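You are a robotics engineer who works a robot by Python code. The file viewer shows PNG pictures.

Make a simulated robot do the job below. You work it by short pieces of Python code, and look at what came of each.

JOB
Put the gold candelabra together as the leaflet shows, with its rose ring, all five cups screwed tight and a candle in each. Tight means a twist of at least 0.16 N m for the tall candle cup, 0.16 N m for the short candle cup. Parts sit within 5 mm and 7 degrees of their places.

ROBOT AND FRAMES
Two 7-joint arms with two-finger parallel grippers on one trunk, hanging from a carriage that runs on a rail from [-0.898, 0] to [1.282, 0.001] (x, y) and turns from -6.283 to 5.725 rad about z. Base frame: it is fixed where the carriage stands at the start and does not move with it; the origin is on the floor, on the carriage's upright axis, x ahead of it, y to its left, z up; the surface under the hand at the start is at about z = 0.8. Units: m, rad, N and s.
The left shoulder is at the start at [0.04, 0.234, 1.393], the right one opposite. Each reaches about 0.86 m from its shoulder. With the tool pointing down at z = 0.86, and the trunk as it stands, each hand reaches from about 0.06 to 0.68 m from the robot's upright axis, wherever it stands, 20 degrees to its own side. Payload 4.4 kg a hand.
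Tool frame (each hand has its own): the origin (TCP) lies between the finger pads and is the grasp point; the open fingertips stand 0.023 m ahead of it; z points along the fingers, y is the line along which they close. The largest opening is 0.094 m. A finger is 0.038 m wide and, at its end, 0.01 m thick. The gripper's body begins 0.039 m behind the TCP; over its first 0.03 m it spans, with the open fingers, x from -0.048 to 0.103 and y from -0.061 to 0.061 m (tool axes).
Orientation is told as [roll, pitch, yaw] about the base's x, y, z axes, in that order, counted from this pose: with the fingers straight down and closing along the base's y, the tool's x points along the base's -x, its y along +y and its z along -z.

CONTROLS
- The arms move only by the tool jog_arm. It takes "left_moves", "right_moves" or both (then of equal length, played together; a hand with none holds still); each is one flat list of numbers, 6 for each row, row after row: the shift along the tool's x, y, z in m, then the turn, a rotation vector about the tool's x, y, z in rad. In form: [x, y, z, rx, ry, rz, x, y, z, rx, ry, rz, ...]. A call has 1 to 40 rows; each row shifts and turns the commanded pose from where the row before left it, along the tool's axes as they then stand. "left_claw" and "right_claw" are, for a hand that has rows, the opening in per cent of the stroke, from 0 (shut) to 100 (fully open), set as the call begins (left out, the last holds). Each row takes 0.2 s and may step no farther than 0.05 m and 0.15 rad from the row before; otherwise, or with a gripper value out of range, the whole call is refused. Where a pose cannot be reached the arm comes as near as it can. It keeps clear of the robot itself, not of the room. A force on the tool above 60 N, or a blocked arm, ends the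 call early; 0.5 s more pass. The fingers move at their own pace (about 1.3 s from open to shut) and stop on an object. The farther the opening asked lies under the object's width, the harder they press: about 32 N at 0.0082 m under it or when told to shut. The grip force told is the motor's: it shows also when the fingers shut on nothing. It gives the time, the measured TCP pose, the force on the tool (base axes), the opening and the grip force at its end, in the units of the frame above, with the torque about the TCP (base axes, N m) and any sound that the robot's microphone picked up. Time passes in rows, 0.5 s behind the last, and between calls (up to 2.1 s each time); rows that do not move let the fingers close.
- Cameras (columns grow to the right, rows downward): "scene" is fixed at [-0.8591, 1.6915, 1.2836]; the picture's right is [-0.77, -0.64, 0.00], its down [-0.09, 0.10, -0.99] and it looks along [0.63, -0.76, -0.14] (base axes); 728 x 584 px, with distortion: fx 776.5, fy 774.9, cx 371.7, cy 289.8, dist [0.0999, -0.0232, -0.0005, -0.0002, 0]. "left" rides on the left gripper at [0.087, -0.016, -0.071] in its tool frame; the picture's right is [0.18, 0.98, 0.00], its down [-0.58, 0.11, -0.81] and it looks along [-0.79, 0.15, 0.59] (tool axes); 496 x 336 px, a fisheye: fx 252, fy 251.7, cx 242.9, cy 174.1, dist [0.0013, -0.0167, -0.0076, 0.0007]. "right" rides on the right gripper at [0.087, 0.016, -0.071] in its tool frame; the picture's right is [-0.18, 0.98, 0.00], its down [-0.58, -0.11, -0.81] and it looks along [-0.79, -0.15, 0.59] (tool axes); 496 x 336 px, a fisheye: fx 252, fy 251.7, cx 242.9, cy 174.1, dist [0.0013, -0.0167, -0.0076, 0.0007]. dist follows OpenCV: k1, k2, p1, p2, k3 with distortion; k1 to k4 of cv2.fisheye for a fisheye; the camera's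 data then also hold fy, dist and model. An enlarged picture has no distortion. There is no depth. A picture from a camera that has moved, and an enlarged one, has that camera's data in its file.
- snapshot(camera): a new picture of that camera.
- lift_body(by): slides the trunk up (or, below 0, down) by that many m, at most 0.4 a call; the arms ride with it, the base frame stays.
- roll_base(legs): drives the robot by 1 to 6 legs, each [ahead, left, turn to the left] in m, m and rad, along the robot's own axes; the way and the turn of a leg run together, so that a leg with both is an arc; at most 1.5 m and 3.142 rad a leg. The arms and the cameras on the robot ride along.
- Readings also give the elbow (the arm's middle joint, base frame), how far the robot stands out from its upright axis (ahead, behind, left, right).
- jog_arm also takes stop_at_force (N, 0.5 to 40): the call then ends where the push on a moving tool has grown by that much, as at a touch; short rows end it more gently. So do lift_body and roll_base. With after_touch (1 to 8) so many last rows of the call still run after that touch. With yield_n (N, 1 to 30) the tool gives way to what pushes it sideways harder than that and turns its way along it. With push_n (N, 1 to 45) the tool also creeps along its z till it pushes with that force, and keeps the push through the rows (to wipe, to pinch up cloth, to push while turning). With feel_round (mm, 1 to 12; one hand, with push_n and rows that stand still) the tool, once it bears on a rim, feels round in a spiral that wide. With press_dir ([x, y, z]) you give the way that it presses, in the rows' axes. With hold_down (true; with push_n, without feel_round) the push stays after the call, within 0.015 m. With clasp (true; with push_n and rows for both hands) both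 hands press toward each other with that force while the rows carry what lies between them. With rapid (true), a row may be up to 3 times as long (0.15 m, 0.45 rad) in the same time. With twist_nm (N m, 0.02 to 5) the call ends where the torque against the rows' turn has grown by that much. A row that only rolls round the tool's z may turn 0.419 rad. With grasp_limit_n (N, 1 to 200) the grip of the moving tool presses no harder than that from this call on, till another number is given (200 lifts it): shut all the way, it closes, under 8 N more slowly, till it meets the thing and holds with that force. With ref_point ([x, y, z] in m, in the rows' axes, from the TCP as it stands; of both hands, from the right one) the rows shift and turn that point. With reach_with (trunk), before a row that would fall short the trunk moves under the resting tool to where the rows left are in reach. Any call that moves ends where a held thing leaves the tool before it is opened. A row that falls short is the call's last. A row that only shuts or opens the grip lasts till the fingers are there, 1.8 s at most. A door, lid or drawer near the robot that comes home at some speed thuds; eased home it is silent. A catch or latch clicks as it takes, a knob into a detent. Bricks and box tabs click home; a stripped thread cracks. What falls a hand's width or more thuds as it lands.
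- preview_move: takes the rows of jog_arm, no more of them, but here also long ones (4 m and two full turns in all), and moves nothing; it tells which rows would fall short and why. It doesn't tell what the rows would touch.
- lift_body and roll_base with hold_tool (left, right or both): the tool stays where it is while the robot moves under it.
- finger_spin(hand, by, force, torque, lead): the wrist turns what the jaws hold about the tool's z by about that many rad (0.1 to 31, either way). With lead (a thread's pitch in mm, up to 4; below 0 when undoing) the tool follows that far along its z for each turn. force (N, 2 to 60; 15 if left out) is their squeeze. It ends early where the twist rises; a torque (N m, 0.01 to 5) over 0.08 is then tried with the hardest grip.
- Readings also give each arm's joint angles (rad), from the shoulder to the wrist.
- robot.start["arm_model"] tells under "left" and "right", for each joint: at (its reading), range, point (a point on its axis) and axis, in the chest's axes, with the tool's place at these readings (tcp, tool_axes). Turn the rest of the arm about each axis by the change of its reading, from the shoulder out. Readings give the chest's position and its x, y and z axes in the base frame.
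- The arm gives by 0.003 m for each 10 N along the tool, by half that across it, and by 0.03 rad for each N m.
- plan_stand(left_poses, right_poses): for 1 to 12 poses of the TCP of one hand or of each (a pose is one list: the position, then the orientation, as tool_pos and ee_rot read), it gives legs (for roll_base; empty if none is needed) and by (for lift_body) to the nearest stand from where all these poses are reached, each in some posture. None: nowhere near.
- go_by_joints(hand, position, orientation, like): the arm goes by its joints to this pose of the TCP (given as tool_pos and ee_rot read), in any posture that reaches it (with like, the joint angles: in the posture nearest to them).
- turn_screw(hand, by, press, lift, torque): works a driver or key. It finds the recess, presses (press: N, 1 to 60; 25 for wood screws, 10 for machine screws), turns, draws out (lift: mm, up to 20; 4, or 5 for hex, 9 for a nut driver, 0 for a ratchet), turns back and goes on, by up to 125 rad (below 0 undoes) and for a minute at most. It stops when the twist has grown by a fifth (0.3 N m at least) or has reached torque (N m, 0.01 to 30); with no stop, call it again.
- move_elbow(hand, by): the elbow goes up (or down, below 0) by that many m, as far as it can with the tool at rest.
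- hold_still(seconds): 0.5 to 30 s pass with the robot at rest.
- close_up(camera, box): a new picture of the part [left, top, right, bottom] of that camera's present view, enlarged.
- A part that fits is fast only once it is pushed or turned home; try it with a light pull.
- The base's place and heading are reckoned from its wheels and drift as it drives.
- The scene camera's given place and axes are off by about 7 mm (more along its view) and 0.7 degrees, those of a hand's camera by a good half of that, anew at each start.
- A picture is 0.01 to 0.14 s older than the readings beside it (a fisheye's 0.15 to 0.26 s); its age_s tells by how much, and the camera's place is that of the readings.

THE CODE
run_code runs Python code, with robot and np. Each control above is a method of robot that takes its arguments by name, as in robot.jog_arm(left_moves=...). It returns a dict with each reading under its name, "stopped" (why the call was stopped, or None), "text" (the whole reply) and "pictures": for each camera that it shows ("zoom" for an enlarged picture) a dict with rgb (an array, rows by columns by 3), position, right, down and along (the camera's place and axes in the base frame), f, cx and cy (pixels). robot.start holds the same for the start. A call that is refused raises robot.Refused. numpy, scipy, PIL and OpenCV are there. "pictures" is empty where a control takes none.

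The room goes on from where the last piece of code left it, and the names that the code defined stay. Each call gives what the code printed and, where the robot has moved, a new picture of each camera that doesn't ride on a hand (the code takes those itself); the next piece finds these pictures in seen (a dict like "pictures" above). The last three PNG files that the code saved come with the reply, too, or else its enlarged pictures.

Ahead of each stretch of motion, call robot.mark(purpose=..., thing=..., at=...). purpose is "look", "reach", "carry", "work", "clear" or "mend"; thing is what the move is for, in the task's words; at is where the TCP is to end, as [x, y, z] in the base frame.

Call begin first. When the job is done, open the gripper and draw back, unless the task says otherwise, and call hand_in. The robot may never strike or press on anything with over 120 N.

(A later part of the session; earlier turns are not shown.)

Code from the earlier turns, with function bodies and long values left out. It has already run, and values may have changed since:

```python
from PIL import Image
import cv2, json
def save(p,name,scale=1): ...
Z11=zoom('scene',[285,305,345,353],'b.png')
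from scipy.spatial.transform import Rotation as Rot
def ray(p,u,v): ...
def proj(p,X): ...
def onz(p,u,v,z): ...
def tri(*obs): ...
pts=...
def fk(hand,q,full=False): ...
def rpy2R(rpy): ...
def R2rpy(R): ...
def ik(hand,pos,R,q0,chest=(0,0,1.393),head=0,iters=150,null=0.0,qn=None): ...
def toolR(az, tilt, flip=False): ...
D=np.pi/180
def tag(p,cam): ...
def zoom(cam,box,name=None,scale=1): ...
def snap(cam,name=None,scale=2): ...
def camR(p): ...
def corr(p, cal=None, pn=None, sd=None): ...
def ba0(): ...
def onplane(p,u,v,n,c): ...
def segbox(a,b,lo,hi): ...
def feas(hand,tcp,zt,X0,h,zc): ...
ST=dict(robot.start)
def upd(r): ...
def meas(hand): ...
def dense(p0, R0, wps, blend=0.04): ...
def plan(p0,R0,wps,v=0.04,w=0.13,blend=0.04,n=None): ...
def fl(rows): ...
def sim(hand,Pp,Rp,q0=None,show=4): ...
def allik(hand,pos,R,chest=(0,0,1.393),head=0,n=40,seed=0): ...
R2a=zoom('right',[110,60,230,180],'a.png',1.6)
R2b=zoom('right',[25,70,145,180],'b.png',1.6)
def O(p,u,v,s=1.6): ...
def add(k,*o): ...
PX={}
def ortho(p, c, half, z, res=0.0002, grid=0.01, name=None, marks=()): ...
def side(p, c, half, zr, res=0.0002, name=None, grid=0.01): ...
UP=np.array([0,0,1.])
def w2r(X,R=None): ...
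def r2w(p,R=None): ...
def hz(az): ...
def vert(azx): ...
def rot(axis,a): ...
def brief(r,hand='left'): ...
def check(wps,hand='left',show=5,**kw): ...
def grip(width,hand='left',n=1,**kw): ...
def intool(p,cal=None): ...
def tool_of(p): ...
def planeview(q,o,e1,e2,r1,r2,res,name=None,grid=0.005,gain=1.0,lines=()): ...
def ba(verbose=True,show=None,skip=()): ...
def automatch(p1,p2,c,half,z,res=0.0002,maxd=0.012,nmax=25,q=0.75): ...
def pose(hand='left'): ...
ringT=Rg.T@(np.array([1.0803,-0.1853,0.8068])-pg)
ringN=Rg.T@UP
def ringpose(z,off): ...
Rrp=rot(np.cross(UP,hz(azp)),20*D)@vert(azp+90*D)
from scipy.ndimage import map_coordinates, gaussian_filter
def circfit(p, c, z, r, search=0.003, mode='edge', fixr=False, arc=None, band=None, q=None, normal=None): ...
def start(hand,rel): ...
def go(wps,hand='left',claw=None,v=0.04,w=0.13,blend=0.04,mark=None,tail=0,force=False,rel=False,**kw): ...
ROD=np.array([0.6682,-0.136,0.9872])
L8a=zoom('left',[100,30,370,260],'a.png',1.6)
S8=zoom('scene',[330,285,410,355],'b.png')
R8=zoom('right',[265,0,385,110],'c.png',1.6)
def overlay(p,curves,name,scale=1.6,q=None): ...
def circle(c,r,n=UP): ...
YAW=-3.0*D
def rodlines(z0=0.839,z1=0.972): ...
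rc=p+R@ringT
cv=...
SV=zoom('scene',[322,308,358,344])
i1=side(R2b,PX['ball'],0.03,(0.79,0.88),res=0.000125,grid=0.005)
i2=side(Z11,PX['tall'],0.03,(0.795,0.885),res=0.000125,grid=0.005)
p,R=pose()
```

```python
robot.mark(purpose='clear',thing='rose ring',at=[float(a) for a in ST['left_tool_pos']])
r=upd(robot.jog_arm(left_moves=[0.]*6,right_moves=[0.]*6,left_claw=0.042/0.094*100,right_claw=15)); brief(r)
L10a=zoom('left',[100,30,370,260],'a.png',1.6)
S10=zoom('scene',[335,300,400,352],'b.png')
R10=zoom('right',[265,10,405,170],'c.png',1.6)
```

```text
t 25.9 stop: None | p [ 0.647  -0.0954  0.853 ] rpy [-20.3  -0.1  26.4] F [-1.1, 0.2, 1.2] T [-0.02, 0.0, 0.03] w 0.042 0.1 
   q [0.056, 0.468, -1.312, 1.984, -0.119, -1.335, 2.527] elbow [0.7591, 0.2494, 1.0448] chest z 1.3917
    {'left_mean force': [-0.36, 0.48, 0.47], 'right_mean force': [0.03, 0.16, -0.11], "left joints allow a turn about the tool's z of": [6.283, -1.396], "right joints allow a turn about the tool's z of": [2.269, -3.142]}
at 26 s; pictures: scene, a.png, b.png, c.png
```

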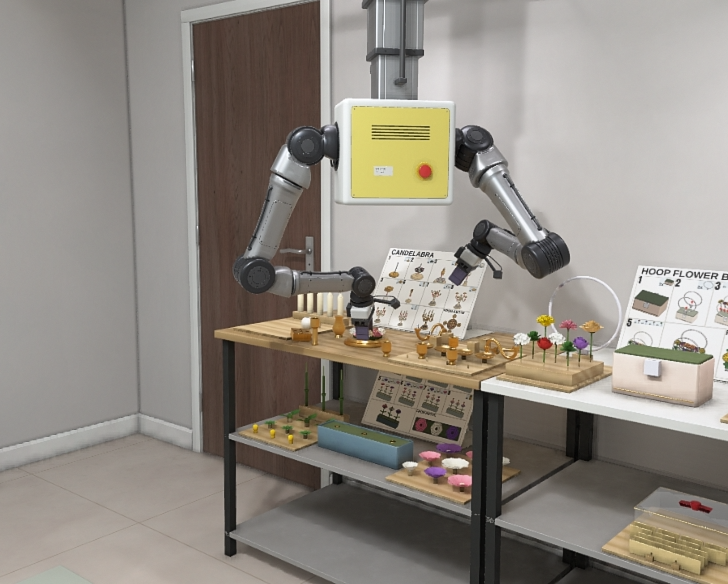

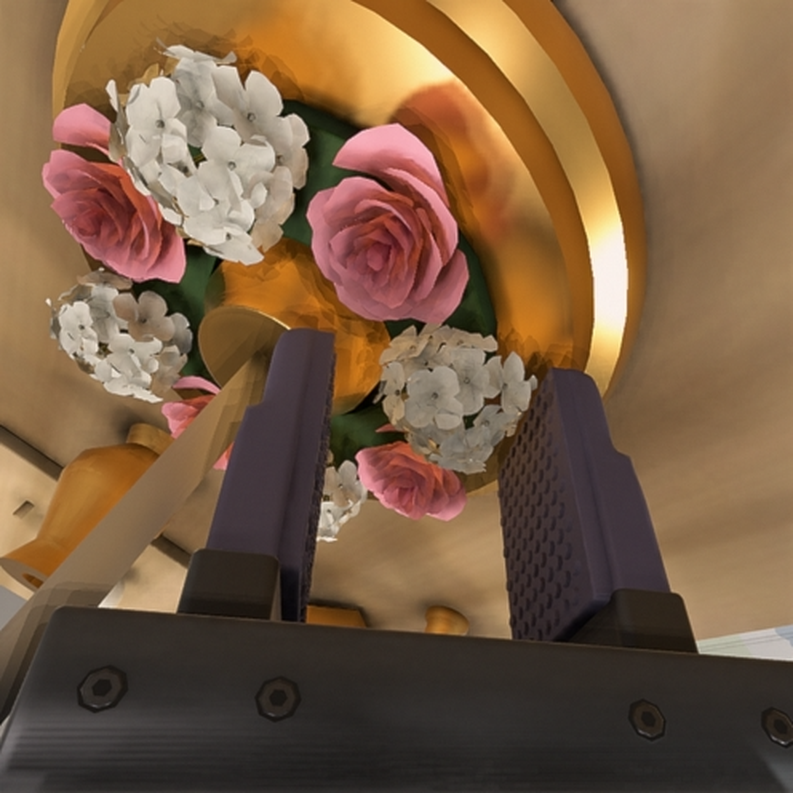

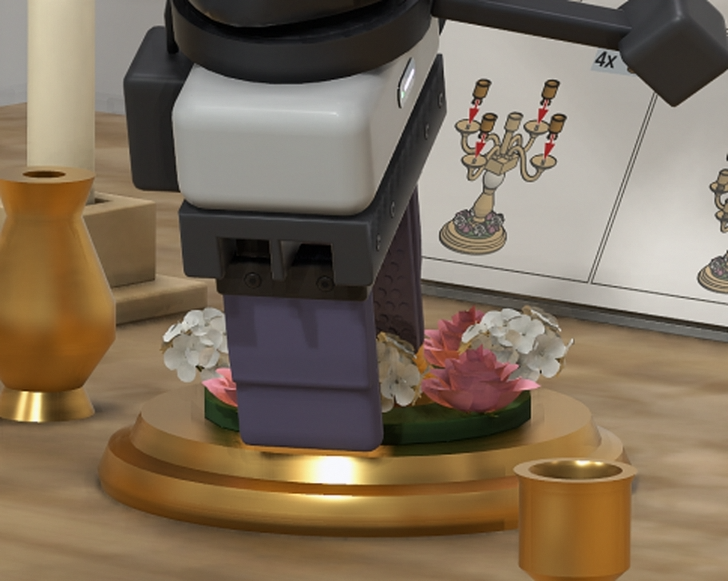

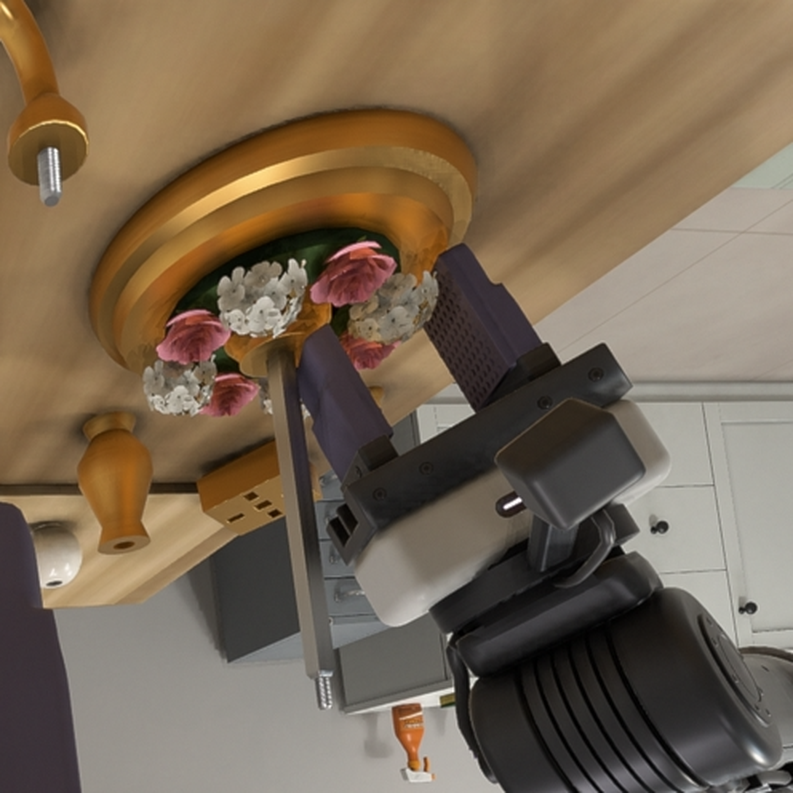

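```python
TZ=0.7985
def revolve(c,prof,step=0.003):
    out=[]
    for (r0,z0),(r1,z1) in zip(prof[:-1],prof[1:]):
        for t in np.linspace(0,1,max(2,int(np.hypot(r1-r0,z1-z0)/step)+1)):
            r=r0+(r1-r0)*t; a=np.linspace(0,2*np.pi,max(1,int(2*np.pi*r/step)),endpoint=False)
            out.append(np.stack([c[0]+r*np.cos(a),c[1]+r*np.sin(a),np.full(len(a),c[2]+z0+(z1-z0)*t)],1))
    return np.vstack(out)
def boxpts(c,half,R=np.eye(3),step=0.004):
    g=[np.linspace(-h,h,max(2,int(2*h/step)+1)) for h in half]; P=np.stack(np.meshgrid(*g),-1).reshape(-1,3)
    P=P[(np.abs(np.abs(P)-half)<1e-9).any(1)]; return P@R.T+c
def sph(c,r,step=0.003): return revolve(c,[(r*np.sin(a),-r*np.cos(a)) for a in np.linspace(0,np.pi,9)],step)
PV=[(.015,0),(.011,.008),(.021,.021),(.021,.032),(.011,.058),(.015,.07),(.006,.07)]
PBALL=[(.011,0),(.019,.009),(.022,.0205),(.019,.032),(.011,.041),(.006,.041)]
PTALL=[(.0105,0),(.008,.007),(.008,.052),(.0145,.058),(.0145,.08),(.016,.0825),(.011,.0825)]
PCAND=[(.01,0),(.01,.098),(.003,.111),(.0005,.111),(.0005,.119)]
RY=rot(UP,YAW); B0=np.r_[ROD[:2],TZ]
ENV={'base':revolve(B0,[(.075,0),(.075,.008),(.064,.02),(.0215,.02),(.0215,.03),(.0155,.04),(0,.04)],.005),
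 'rod':np.vstack([boxpts(np.r_[ROD[:2],0.906],(.004,.004,.068),RY),revolve(np.r_[ROD[:2],.974],[(.003,0),(.003,.0132),(0,.0132)])]),
 'ring':np.vstack([sph(B0+0.0415*hz(YAW+k*np.pi/4)+UP*(0.036 if k%2 else 0.031),0.015,.004) for k in range(8)]),
 'vase':revolve(np.r_[PX['vase'][:2],TZ],PV),'ball':revolve(np.r_[PX['ball'][:2],TZ+.008],PBALL),'tall':revolve(np.r_[PX['tall'][:2],TZ],PTALL),
 'hub':boxpts(PX['hubc']-UP*0.013,(.029,.029,.016),rot(UP,-37*D)),
 'rack':boxpts(np.array([1.01,-0.284,0.819]),(.122,.02,.0125),rot(UP,-2*D),.008)}
for i in range(5): ENV['cand%d'%i]=revolve(np.r_[PX['w%d'%i][:2],PX['w%d'%i][2]-0.119],PCAND,.004)
uu,vv=np.meshgrid(np.linspace(0,1,45),np.linspace(0,1,32)); ENV['leaflet']=np.array([0.464,-0.372,0.8])+uu.reshape(-1,1)*np.array([0.424,-0.004,0])+vv.reshape(-1,1)*np.array([0,-0.146,0.265])
def handdist(P,p,R,w,hand='left'):
    Q=(P-p)@R; s=1 if hand=='left' else -1
    def bx(c,h):
        d=np.abs(Q-c)-h; return np.linalg.norm(np.maximum(d,0),axis=1)+np.minimum(d.max(1),0)
    def cap(a,b,r):
        a=np.array(a); b=np.array(b); t=np.clip((Q-a)@(b-a)/((b-a)@(b-a)),0,1); return np.linalg.norm(Q-a-t[:,None]*(b-a),axis=1)-r
    parts={'f+':np.minimum(bx((0,w/2+.0052,.0115),(.019,.0052,.0115)),bx((0,w/2+.007,-.0195),(.019,.007,.0195))),'f-':np.minimum(bx((0,-w/2-.0052,.0115),(.019,.0052,.0115)),bx((0,-w/2-.007,-.0195),(.019,.007,.0195))),
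     'rail':bx((0,0,-.05),(.025,max(.049,w/2+.014),.011)),'body':bx((-.0115,0,-.076),(.0365,.046,.016)),'flange':bx((0,0,-.108),(.038,.038,.017)),'wrist':cap((0,0,-.16),(0,0,-.162),.048),
     'cam':cap((.097,-.018*s,-.085),(.097,-.018*s,-.086),.0225),'brk':cap((.035,0,-.1),(.09,-.017*s,-.088),.012)}
    return {k:v.min() for k,v in parts.items()}
def clear(wps,w,hand='left',skip=(),held=None,lim=0.025,startpose=None,**kw):
    p,R=pose(hand) if startpose is None else startpose; kw.setdefault('v',0.008); kw.setdefault('w',0.05) if False else None
    rows,Pp,Rp=plan(p,R,wps,w=0.05,**kw); best={}
    from scipy.spatial import cKDTree
    trees={k:cKDTree(P) for k,P in ENV.items() if k not in skip} if held is not None else {}
    for i,(a,b) in enumerate(zip(Pp,Rp)):
        for k,P in ENV.items():
            if k in skip: continue
            m=np.linalg.norm(P-(a-0.06*b[:,2]),axis=1)<0.19
            if m.any():
                for part,d in handdist(P[m],a,b,w,hand).items():
                    if d<best.get(k,(9,))[0]: best[k]=(d,part,i)
            if held is not None:
                d=trees[k].query(held@b.T+a)[0].min()
                if d<best.get('held/'+k,(9,))[0]: best['held/'+k]=(d,'',i)
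        C=np.array([[sx*.019,sy*(w/2+.0105),.023] for sx in(-1,1) for sy in(-1,1)]+[[sx,sy*.061,-.039] for sx in(-.025,.025) for sy in(-1,1)]+[[-.048,sy*.046,-.06] for sy in(-1,1)])@b.T+a
        d=min(C[:,2].min(),(a+b@[.097,0,-.085])[2]-.025,(a-.162*b[:,2])[2]-.048)-TZ
        if d<best.get('table',(9,))[0]: best['table']=(d,'',i)
    print('clear(mm) of %d:'%len(Pp),{k:(round(float(v[0])*1000,1),v[1],v[2]) for k,v in sorted(best.items(),key=lambda a:a[1][0]) if v[0]<lim})
p,R=pose(); azv=-120*D; Rv=toolR(azv,62*D); V=PX['vase']
Pv=np.r_[V[:2],0.8415]-0.010*hz(azv)
W1=[(p+[0,0,0.012],R),(p+[0,0,0.012]-0.085*R[:,2],R),((0.74,-0.055,0.965),None),(Pv-0.075*Rv[:,2]+[0,0,0.03],Rv)]
clear(W1,0.042,blend=0.03); clear(W1+[(Pv,Rv)],0.062,blend=0.03)
```

```text
clear(mm) of 43: {'base': (1.2, 'f-', 0), 'rod': (3.0, 'f-', 0), 'ring': (3.4, 'f+', 2), 'table': (22.0, '', 0)}
clear(mm) of 53: {'rod': (-4.6, 'f-', 0), 'hub': (2.6, 'body', 52), 'base': (3.7, 'f+', 0), 'ring': (8.6, 'f-', 0), 'vase': (10.0, 'f+', 51), 'table': (15.4, '', 52)}
at 26 s; pictures: none, as the robot has not moved
```

```python
Rv=toolR(azv,57*D); Pv=np.r_[V[:2],0.8425]-0.009*hz(azv)
clear([(Pv,Rv)],0.062,startpose=(Pv-0.05*Rv[:,2]+[0,0,0.02],Rv))
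go([(p+[0,0,0.012],R),(p+[0,0,0.012]-0.085*R[:,2],R),((0.74,-0.055,0.965),None),(Pv-0.07*Rv[:,2]+[0,0,0.03],Rv)],v=0.03,blend=0.03,mark=('reach','gold vase piece (step 3)'))
L11=snap('left','l.png'); L11a=zoom('left',[170,20,330,170],'a.png',1.6)
S11=zoom('scene',[335,300,400,352],'b.png')
```

```text
clear(mm) of 11: {'vase': (10.0, 'f+', 10), 'hub': (10.2, 'body', 10), 'table': (15.5, '', 10)}
t 29.2 stop: None | p [ 0.8393 -0.0955  0.9108] rpy [ 0.7 57.  60.6] F [0.4, 0.9, 0.2] T [0.04, -0.01, 0.01] w 0.042 0.0 
   q [0.208, 0.866, -0.986, 1.787, 1.733, -0.545, 1.827] elbow [0.8718, 0.3165, 1.1405] chest z 1.3914
    {"left joints allow a turn about the tool's z of": [4.712, -1.92]}
   off aim mm [ 1.3 -1.1  0.2] mrad [2.8 5.8 0.5]
at 29 s; pictures: scene, l.png, a.png, b.png
```

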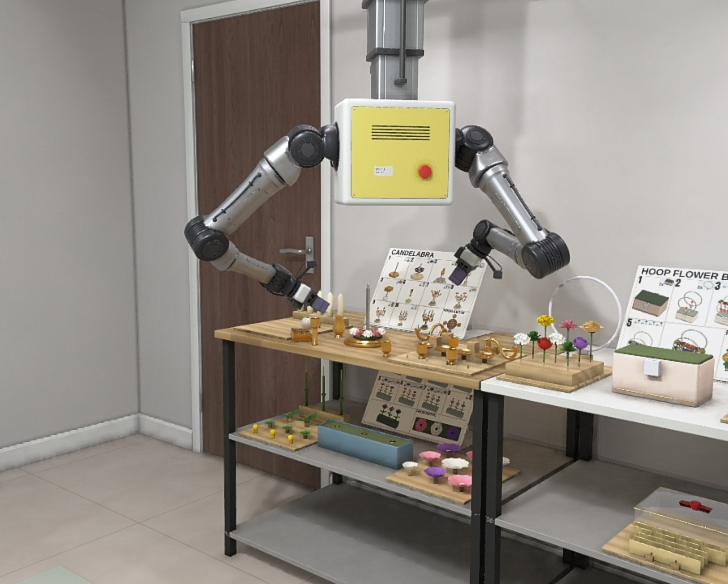

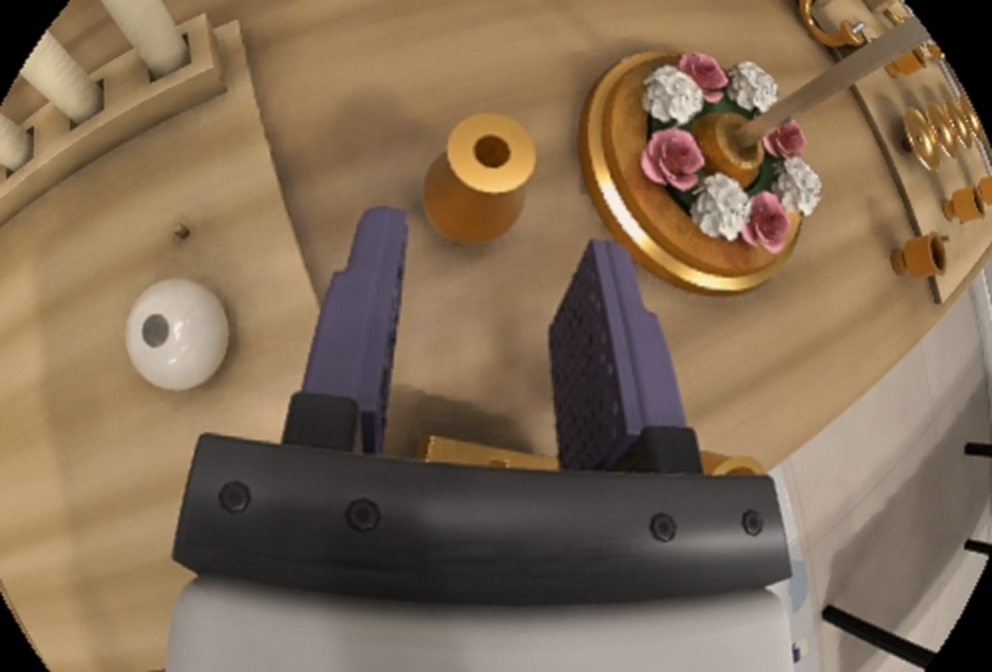

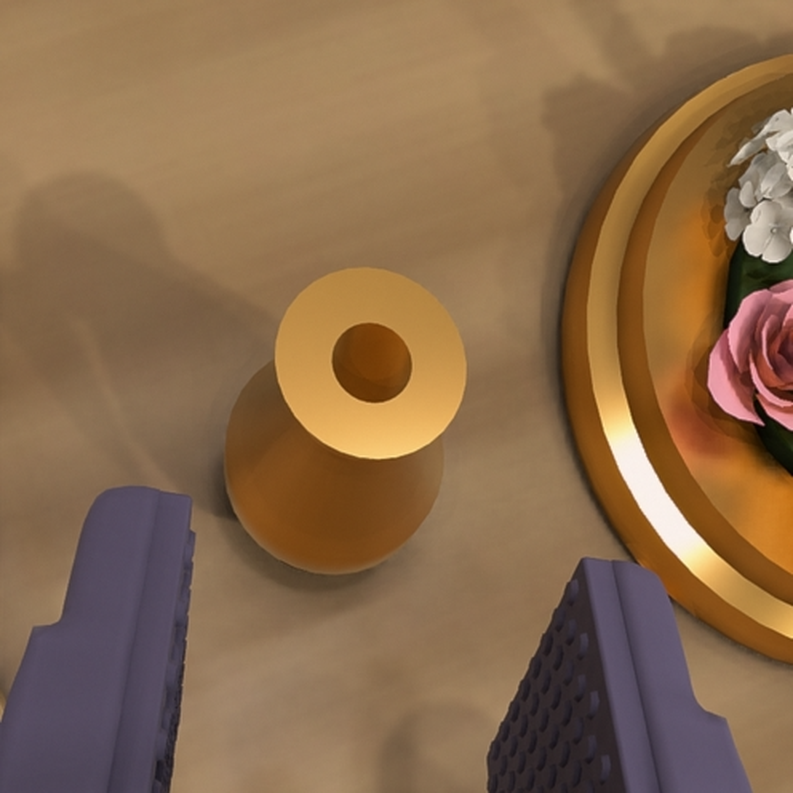

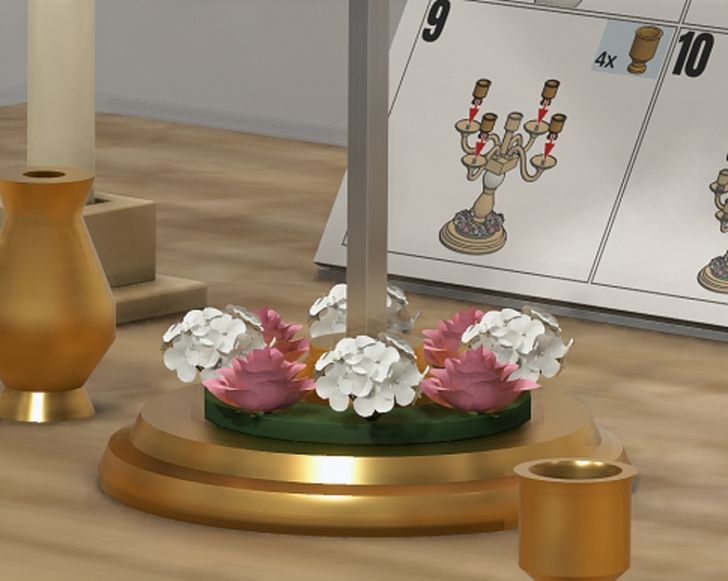

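```python
L11b=zoom('left',[50,125,130,205]); L11c=zoom('left',[330,0,480,130],'a.png',1.6); L11d=zoom('left',[0,0,140,100],'b.png',1.6)
cc,rr,o=circfit(L11a,V,V[2],0.0149,band=0.0005); print(cc,rr); add('vase',o)
cc,rr,o=circfit(L11b,PX['ball'],PX['ball'][2],0.0062,band=0.0003); print(cc,rr); add('ball',o)
add('rod',O(R10,325,706)); add('vase',O(R10,123,545))
R11=zoom('right',[310,125,370,185],'c.png',1.6)
ba(show=['rod','boss','vase','ball','hubc','tall'])
print(onz(corr(L11a),*pts['vase'][-2][1:],PX['vase'][2]))
```

```text
[ 0.8034 -0.1544  0.8683] 0.0150159
[ 0.9392 -0.1495  0.8475] 0.0062558
scene [-0.5 -3.  -6.6  2.5  1.3 -8.2] +- [2.9 2.8 3.4 1.1 1.2 1.5]
left [-1.  -5.1 -0.4 -1.1  5.5 -5.1] +- [0.2 0.3 0.5 1.4 1.2 1. ]
right [6.2 3.6 3.7 0.8 2.2 8.5] +- [0.4 0.4 0.6 1.4 1.5 1.2]
stands {1: array([-0.8, -0.6, -0. ]), 2: array([ 1.5,  1.2, -4.3])} pose noise rms [0.27 0.34 0.3  0.32 0.44 0.19]
tool pts {'seam': array([18.5,  3.9, 22.2]), 'step': array([18.2, 12.9,  0.8]), 'far': array([-18.8,   0.6,  22.5])} res 0.42
rms 0.72 bad [('cup2', 'scene', 587, 3.8)]
rod [ 0.6682 -0.1361  0.9873] [0.8 0.8 0.5]
vase [ 0.804  -0.1532  0.8686] [0.9 0.9 0.5]
tall [ 0.7735 -0.0094  0.8814] [0.9 0.9 0.6]
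hubc [ 0.8529 -0.0296  0.829 ] [1.  1.  0.7]
ball [ 0.9398 -0.1483  0.8478] [1.1 1.  0.7]
boss [ 0.6679 -0.136   0.8389] [0.8 0.8 0.6]
[ 0.804  -0.1532  0.8686]
at 29 s; pictures: a.png, b.png, c.png
```

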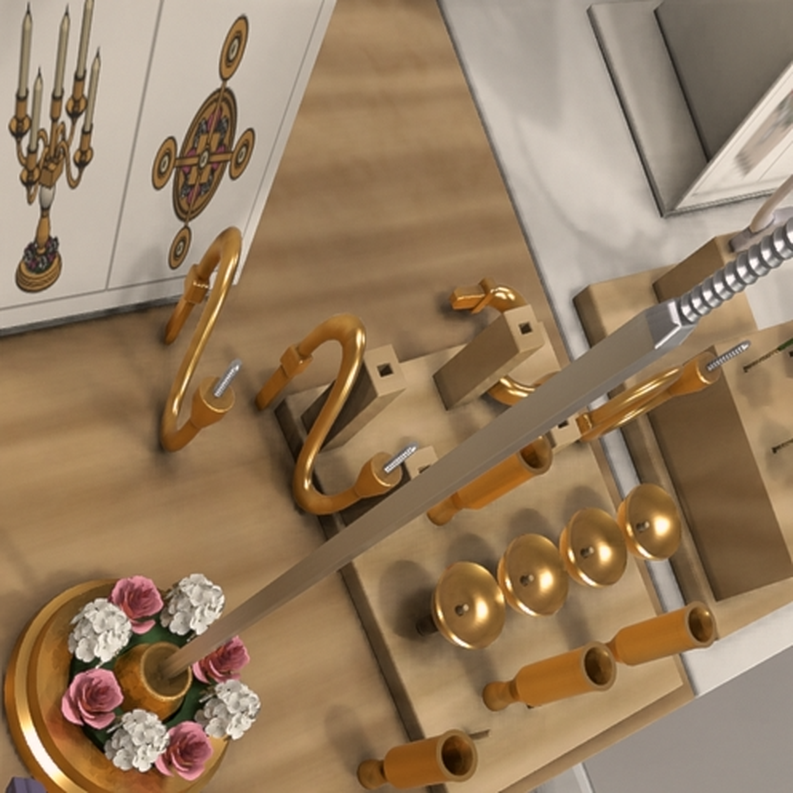

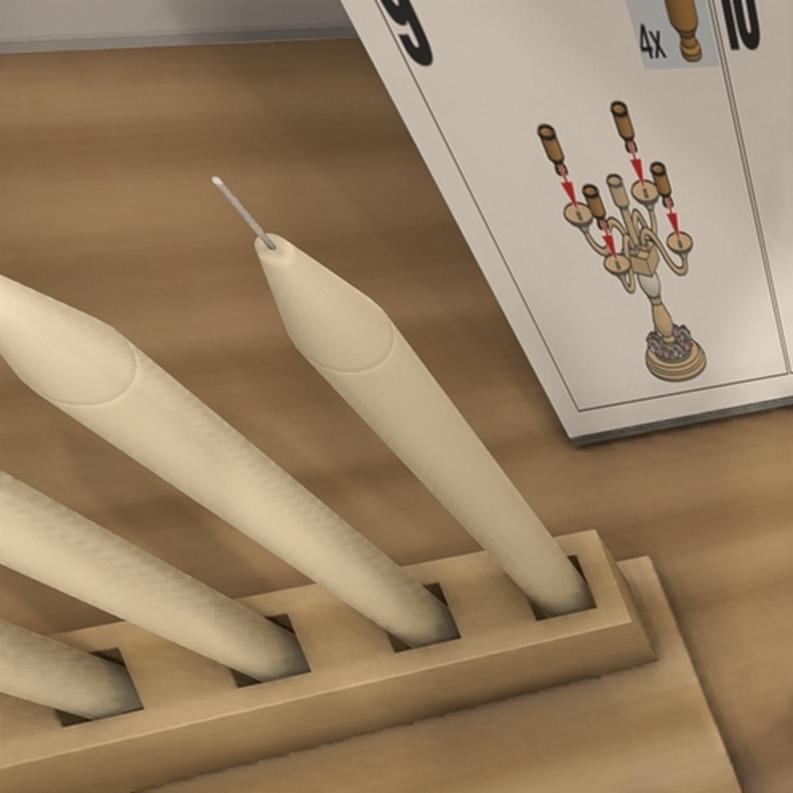

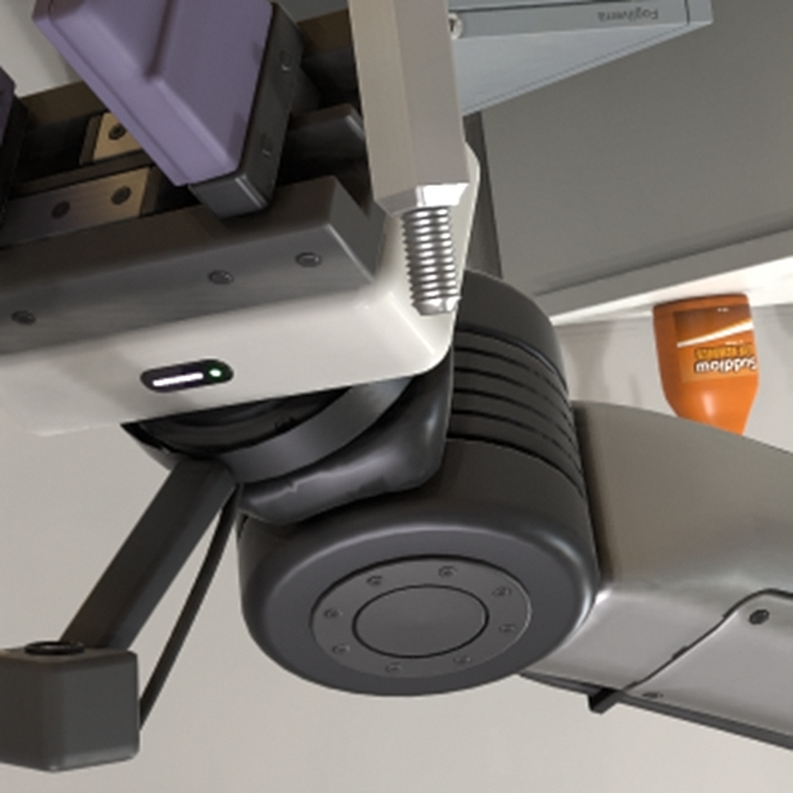

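```python
V=PX['vase']; Pv=np.r_[V[:2],0.8425]-0.009*hz(azv)
go([(Pv-0.035*Rv[:,2]+[0,0,0.006],Rv),(Pv,Rv)],v=0.016,claw=0.06,blend=0.02,mark=('reach','gold vase piece (step 3)'))
L12a=zoom('left',[160,70,340,250],'a.png',1.6)
def seen_in_tool(pic,c,z,r,**kw):
    cc,rr,o=circfit(pic,c,z,r,**kw); p,R=tool_of(pic); return cc,rr,R.T@(cc-p),o
cc,rr,ct,o=seen_in_tool(L12a,V,V[2],0.015,band=0.0005); print(cc,rr,ct)
```

```text
t 31.2 stop: None | p [ 0.8075 -0.1445  0.8407] rpy [ 0.8 57.  60.7] F [0.5, -0.2, -1.2] T [-0.02, 0.02, 0.02] w 0.06 0.1 
   q [0.218, 0.639, -1.023, 1.543, 1.702, -0.536, 1.726] elbow [0.8414, 0.2549, 1.0857] chest z 1.3914
    {"left joints allow a turn about the tool's z of": [4.712, -2.094]}
   off aim mm [-0.9  0.9 -1.8] mrad [ 3.6  7.1 -0.1]
[ 0.8021 -0.1529  0.8686] 0.014499999999999999 [ 0.0289  0.0007 -0.0069]
at 31 s; pictures: scene, a.png
```

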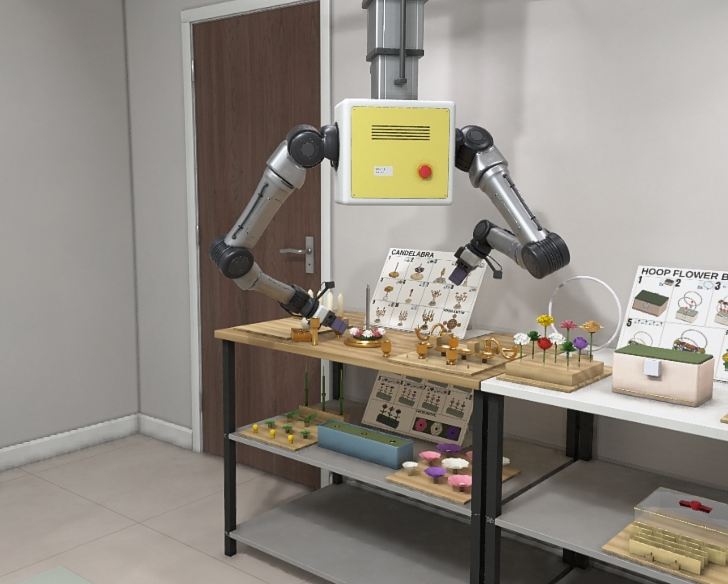

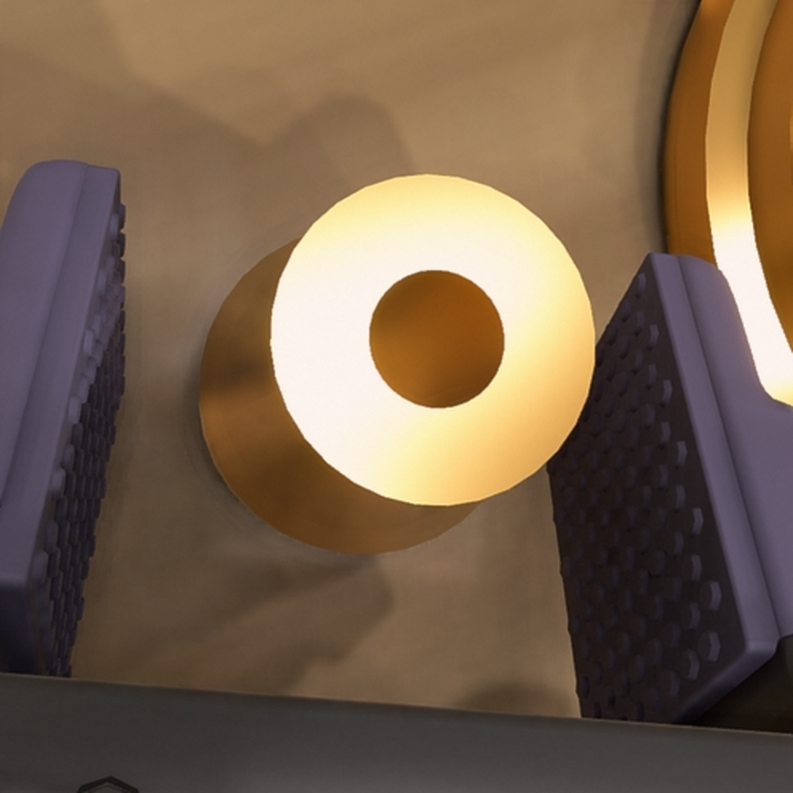

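```python
grip(0,grasp_limit_n=25)
L13a=zoom('left',[160,70,340,250],'a.png',1.6)
print(r2w(meas('left')[0]))
qT=intool(L13a); nT=pose()[1].T@UP
for dz in (0,-0.002):
    c0=ct+nT*dz; cc,rr,o=circfit(L13a,c0,c0[2],0.0148,q=qT,normal=nT,band=0.0005); print(cc,rr)
    cc2,rr2,o=circfit(L13a,cc,cc[2],0.0062,q=qT,normal=nT,band=0.0003,search=0.001); print(cc2,rr2)
cb=cc-nT*0.038; cc3,rr3,o=circfit(L13a,cb,cb[2],0.021,q=qT,normal=nT,band=0.0005); print('belly',cc3,rr3,cc3-cb)
overlay(L13a,[circle(cc,rr,nT),(circle(cc3,rr3,nT),1)],'a.png',q=qT)
```

```text
t 32.3 stop: None | p [ 0.8074 -0.1443  0.8407] rpy [ 0.8 57.  60.7] F [0.1, 0.2, 0.4] T [0.0, -0.01, -0.03] w 0.0408 25.4 
   q [0.218, 0.639, -1.023, 1.543, 1.702, -0.536, 1.726] elbow [0.8414, 0.2549, 1.0857] chest z 1.3914
    {'left_mean force': [0.0, 0.04, 0.24], 'right_mean force': [-0.22, -0.09, -0.38], "left joints allow a turn about the tool's z of": [4.712, -2.094]}
[ 0.8076 -0.1451  0.8421]
[ 0.0279  0.     -0.0084] 0.0147112
[ 0.028   0.0001 -0.0083] 0.0061442
[ 0.0265  0.0005 -0.0069] 0.015050000000000001
[ 0.0265  0.0005 -0.0069] 0.0062942
belly [-0.0056 -0.0007  0.0134] 0.0205 [-0.0002 -0.0009 -0.0003]
at 32 s; pictures: scene, a.png
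```

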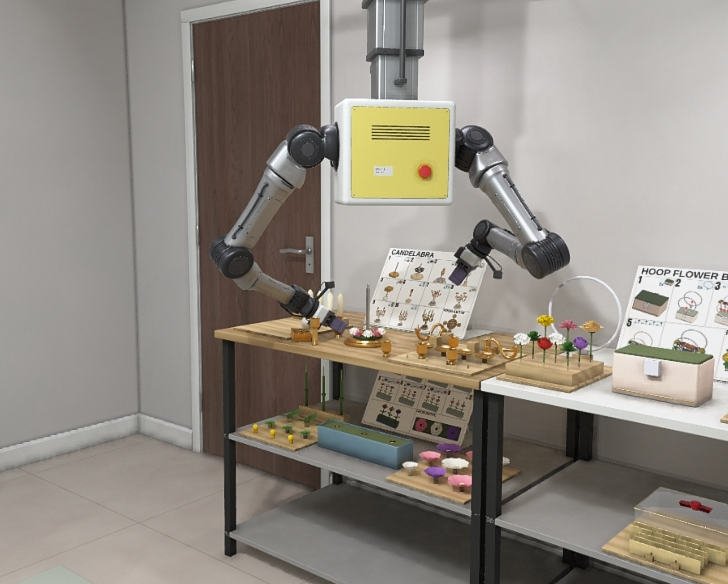

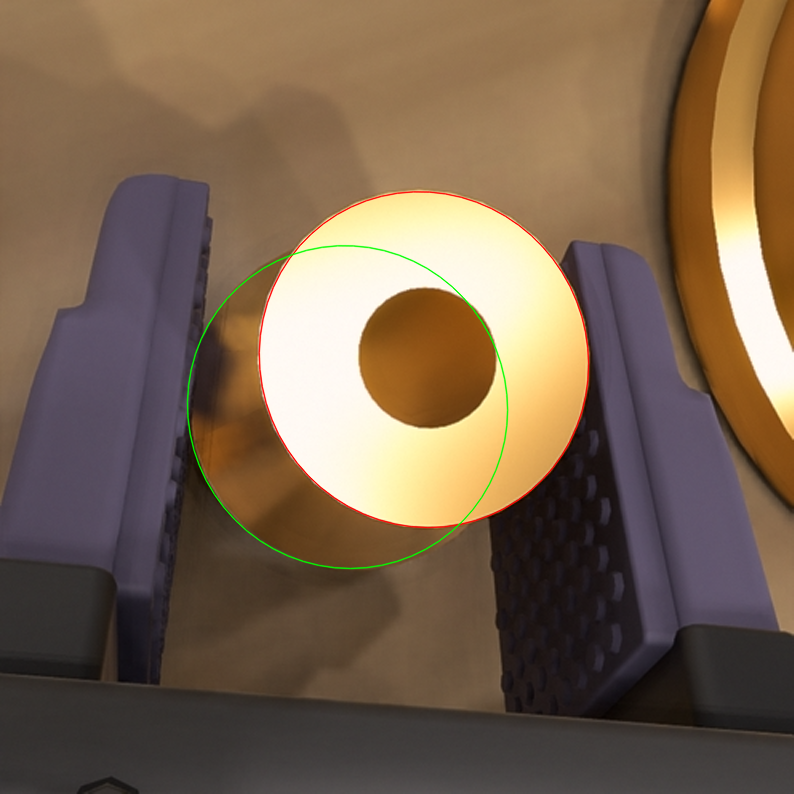

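```python
vtop=np.array([0.0267,0.0004,-0.0071]); vbot=vtop-0.07*nT
def alignR(R,nT,n=UP):
    a=R@nT; ax=np.cross(a,n); return Rot.from_rotvec(ax/max(np.linalg.norm(ax),1e-12)*np.arcsin(np.linalg.norm(ax))).as_matrix()@R
p,R=pose(); Rvp=alignR(R,nT)
def at(X,ptT,R): return np.array(X)-R@ptT
ROD=np.array([0.6681,-0.1361,0.9873]); ENV.pop('vase')
heldv=revolve(np.zeros(3),PV)@alignR(np.eye(3),UP,nT).T+vbot
Wv=[(p+[0,0,0.06],Rvp),(at([0.76,-0.14,1.005],vbot,Rvp),Rvp),(at(ROD+[0,0,0.010],vbot,Rvp),Rvp)]
clear(Wv+[(at(np.r_[ROD[:2],0.839],vbot,Rvp),Rvp)],0.041,held=heldv,blend=0.002)
go(Wv,v=0.03,blend=0.06,mark=('carry','gold vase piece (step 3)'))
L14a=zoom('left',[160,70,340,250],'a.png',1.6)
S14=zoom('scene',[345,252,395,296]); R14=zoom('right',[300,135,390,225])
i1=side(S14,ROD,0.03,(0.965,1.075),res=0.00015,grid=0.005); i2=side(R14,ROD,0.03,(0.965,1.075),res=0.00015,grid=0.005)
Image.fromarray(np.hstack([i1,i2])).save('b.png')
```

```text
clear(mm) of 61: {'held/rod': (0.3, '', 43), 'held/ring': (0.3, '', 60), 'held/base': (0.5, '', 60), 'hub': (8.5, 'body', 0), 'ring': (10.0, 'f-', 60), 'table': (13.5, '', 0), 'rod': (14.8, 'f+', 59), 'base': (16.5, 'f-', 60)}
t 35.2 stop: None | p [ 0.6727 -0.1301  1.0425] rpy [ 0.7 56.9 60.6] F [-0.6, 0.0, -2.1] T [0.01, -0.02, 0.04] w 0.0403 24.9 
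   q [-0.023, 0.644, -0.853, 2.37, 0.763, -0.885, 2.728] elbow [0.791, 0.3058, 1.0789] chest z 1.3934
    {"left joints allow a turn about the tool's z of": [6.283, -1.047]}
   off aim mm [ 0.1 -1.3  1.5] mrad [ 0.7 -1.4  0.8]
at 35 s; pictures: scene, a.png, b.png
```

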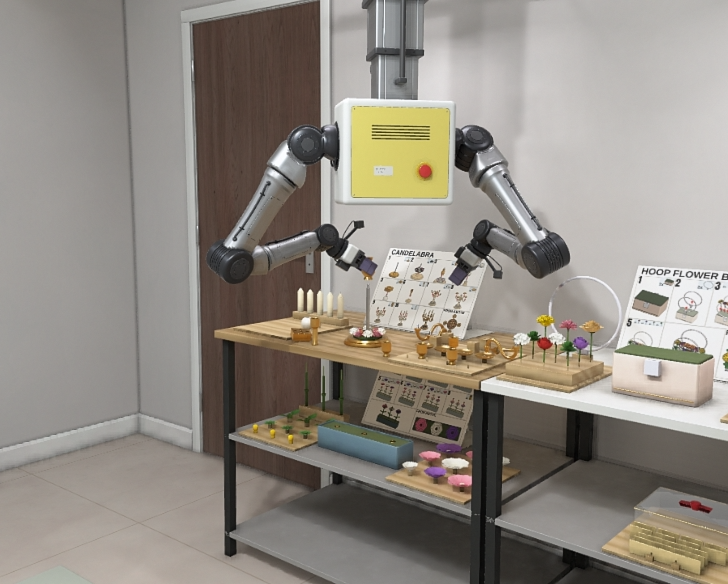

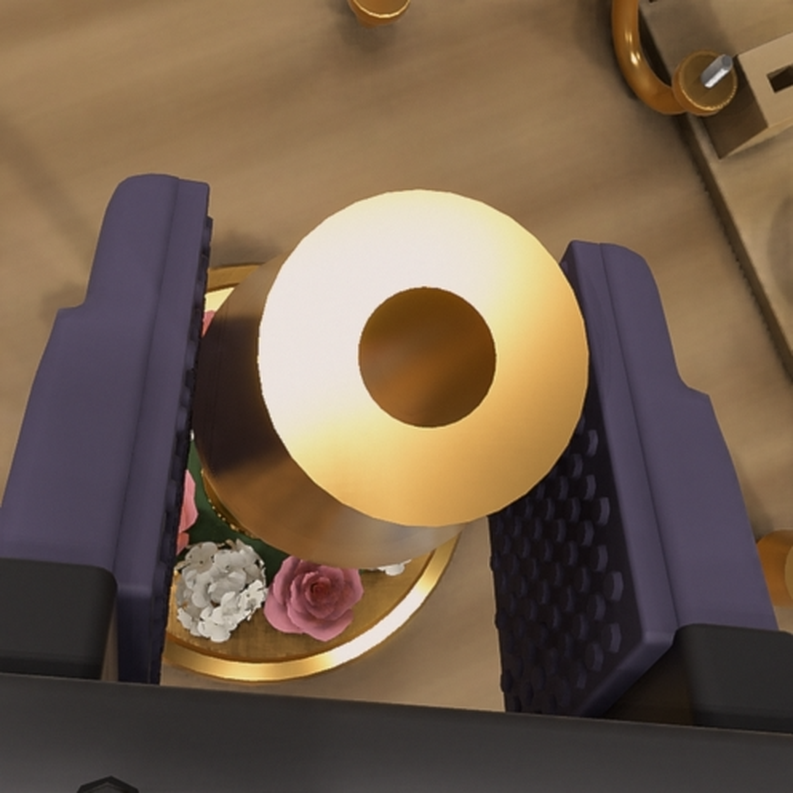

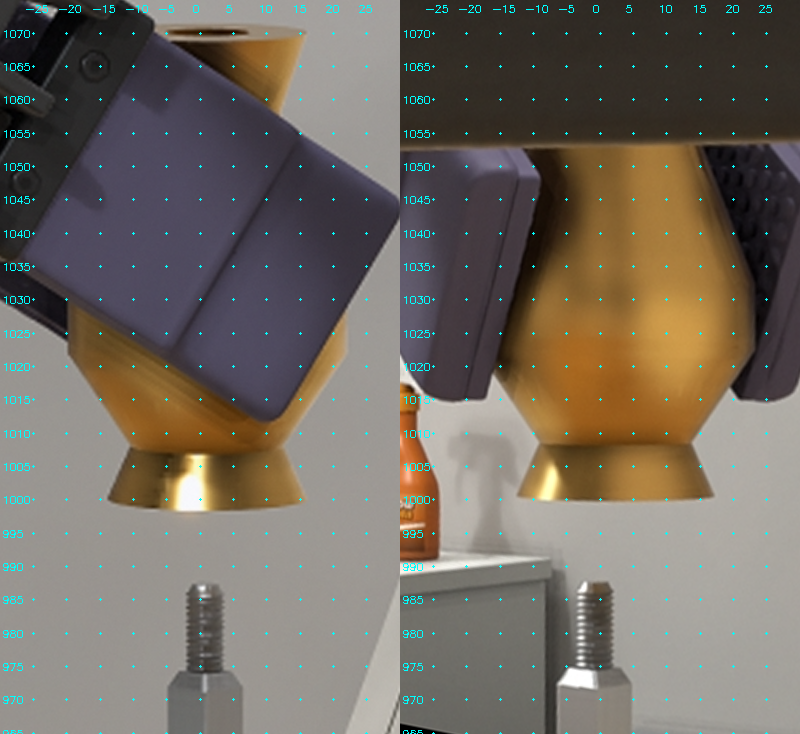

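```python
def edir(p,c):
    d=np.array(c[:2])-corr(p)['position'][:2]; d/=np.linalg.norm(d); return np.array([d[1],-d[0],0])
def solve2(p1,s1,p2,s2,c):
    A=np.array([edir(p1,c)[:2],edir(p2,c)[:2]]); return np.r_[np.linalg.solve(A,[s1,s2]),0]
def mid(p,c,z,r,tol=0.004,dz=0.0006,rt=0.15):
    # middle and half width of an upright round thing at height z, in the side view through c
    res=0.00005; im=gaussian_filter(side(p,c,r+tol+0.004,(z-dz,z+dz),res=res,grid=0).astype(float).mean(0),(2,0)); g=np.linalg.norm(np.gradient(im,axis=0),axis=1); s=(np.arange(len(g))+.5)*res-(r+tol+0.004)
    best=(-1,0,0)
    for rr in np.arange(r*(1-rt),r*(1+rt),res/2):
        cs=np.arange(-tol,tol,res/2); sc=np.sqrt(np.interp(cs-rr,s,g)*np.interp(cs+rr,s,g)); j=sc.argmax()
        if sc[j]>best[0]: best=(sc[j],cs[j],rr)
    return np.round(best[1],5),np.round(best[2],5)
for P_ in (S14,R14): print(mid(P_,ROD,0.965,0.0056),mid(P_,ROD,0.981,0.0027),mid(P_,ROD,1.002,0.014),mid(P_,ROD,1.009,0.011))
err=solve2(S14,0.0003,R14,0.0031,ROD); print(err)
p,R=start('left',True); R2_=rot(np.cross(edir(R14,ROD),UP),-0.5*D)@R
b0=p+R@vbot; print(b0, (R2_@nT), R@nT)
```

```text
(np.float64(0.0008), np.float64(0.00563)) (np.float64(0.00072), np.float64(0.00267)) (np.float64(0.0009), np.float64(0.01398)) (np.float64(0.0009), np.float64(0.01183))
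(np.float64(-0.00093), np.float64(0.00556)) (np.float64(-0.00073), np.float64(0.00254)) (np.float64(0.00397), np.float64(0.01255)) (np.float64(0.00232), np.float64(0.0116))
[ 0.0017 -0.0026  0.    ]
[ 0.6682 -0.1374  0.9988] [ 0.0046 -0.0074  1.    ] [-0.0005 -0.0002  1.    ]
at 35 s; pictures: none, as the robot has not moved
```

```python
b1=b0-err; Rvp=R2_; zoff=b0[2]-0.9995
go([(at(b1+[0,0,-0.005],vbot,Rvp),Rvp),(at(b1+[0,0,-0.0215],vbot,Rvp),Rvp)],v=0.005,blend=0.003,rel=True,mark=('carry','gold vase piece (step 3)'),stop_at_force=3)
def two(c,zr,name='b.png',half=0.03,res=0.00015):
    out=[]
    for cam in ('scene','right'):
        s0=snap(cam); P=np.array([np.r_[c[:2],z]+s*half*edir(s0,c) for z in zr for s in(-1,1)]); uv=proj(corr(s0),P)
        lo=uv.min(0)-2; hi=uv.max(0)+2; h,w=s0['rgb'].shape[:2]
        out.append(zoom(cam,[max(lo[0],0),max(lo[1],0),min(hi[0],w),min(hi[1],h)]))
    Image.fromarray(np.hstack([side(q,c,half,zr,res=res,grid=0.005) for q in out])).save(name)
    return out
S15,R15=two(ROD,(0.945,1.055))
for P_ in (S15,R15): print(mid(P_,ROD,0.960,0.0056),mid(P_,ROD,0.980,0.014,tol=.0025),mid(P_,ROD,0.989,0.012,tol=.0025))
```

```text
t 36.8 stop: None | p [ 0.672  -0.1273  1.0215] rpy [ 1.7 56.8 61.4] F [-0.9, -0.6, -1.0] T [-0.01, 0.02, -0.01] w 0.0403 24.8 
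   q [-0.042, 0.649, -0.867, 2.316, 0.775, -0.833, 2.684] elbow [0.7827, 0.3098, 1.0791] chest z 1.3934
    {"left joints allow a turn about the tool's z of": [6.283, -1.047]}
   off aim mm [0.9 0.6 0.4] mrad [ 0.7  1.  -0.4]
(np.float64(0.0006), np.float64(0.00563)) (np.float64(0.00052), np.float64(0.01385)) (np.float64(0.00055), np.float64(0.01313))
(np.float64(-0.00058), np.float64(0.00546)) (np.float64(0.0014), np.float64(0.01192)) (np.float64(-0.00115), np.float64(0.01248))
at 37 s; pictures: scene, b.png
```

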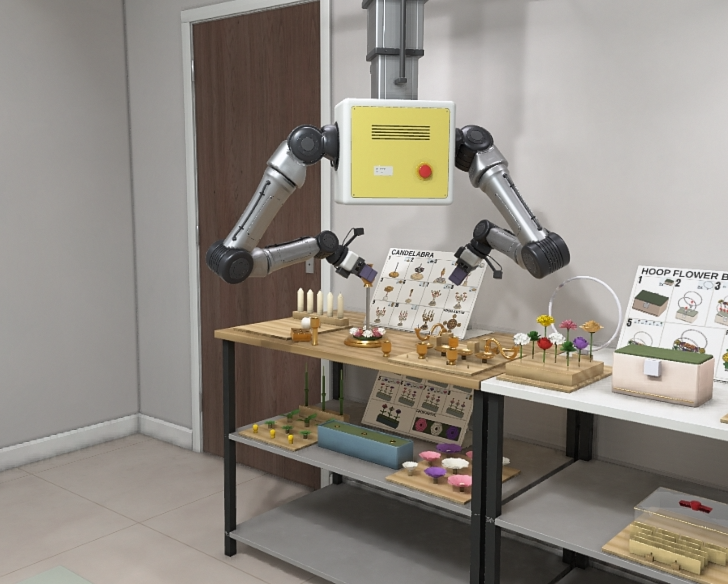

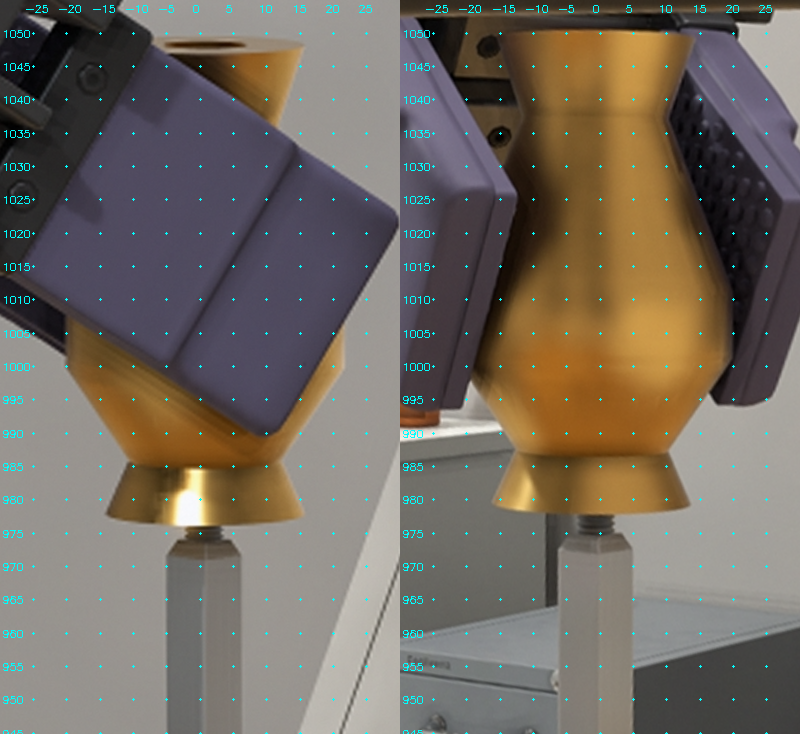

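```python
p,R=start('left',True); sh=0.0004*edir(R15,ROD)
go([(p+sh+[0,0,-0.003],R),(p+sh+[0,0,-0.1405],R)],v=0.005,blend=0.001,rel=True,mark=('carry','gold vase piece (step 3)'),stop_at_force=6)
S16,R16=two(ROD,(0.81,0.93),half=0.035,res=0.00018)
```

```text
t 43.7 stop: stopped in row 31 (left hand): the force on the tool changed by as much as was asked; the commanded pose now lies on the row's line, as far along as the tool got | p [ 0.6714 -0.1262  0.8808] rpy [ 1.4 57.  61.1] F [0.0, 0.6, 1.1] T [0.0, -0.01, -0.05] w 0.0405 24.5 
   q [-0.009, 0.614, -1.026, 1.887, 0.998, -0.483, 2.316] elbow [0.7817, 0.2961, 1.0714] chest z 1.3934
    {"left joints allow a turn about the tool's z of": [6.283, -1.396], 'stopped in row 31 (left hand)': "the force on the tool changed by as much as was asked; the commanded pose now lies on the row's line, as far along as the tool got"}
   off aim mm [-0.8  1.4 -0.1] mrad [-5.3 -0.1 -1. ]
at 44 s; pictures: scene, b.png
```

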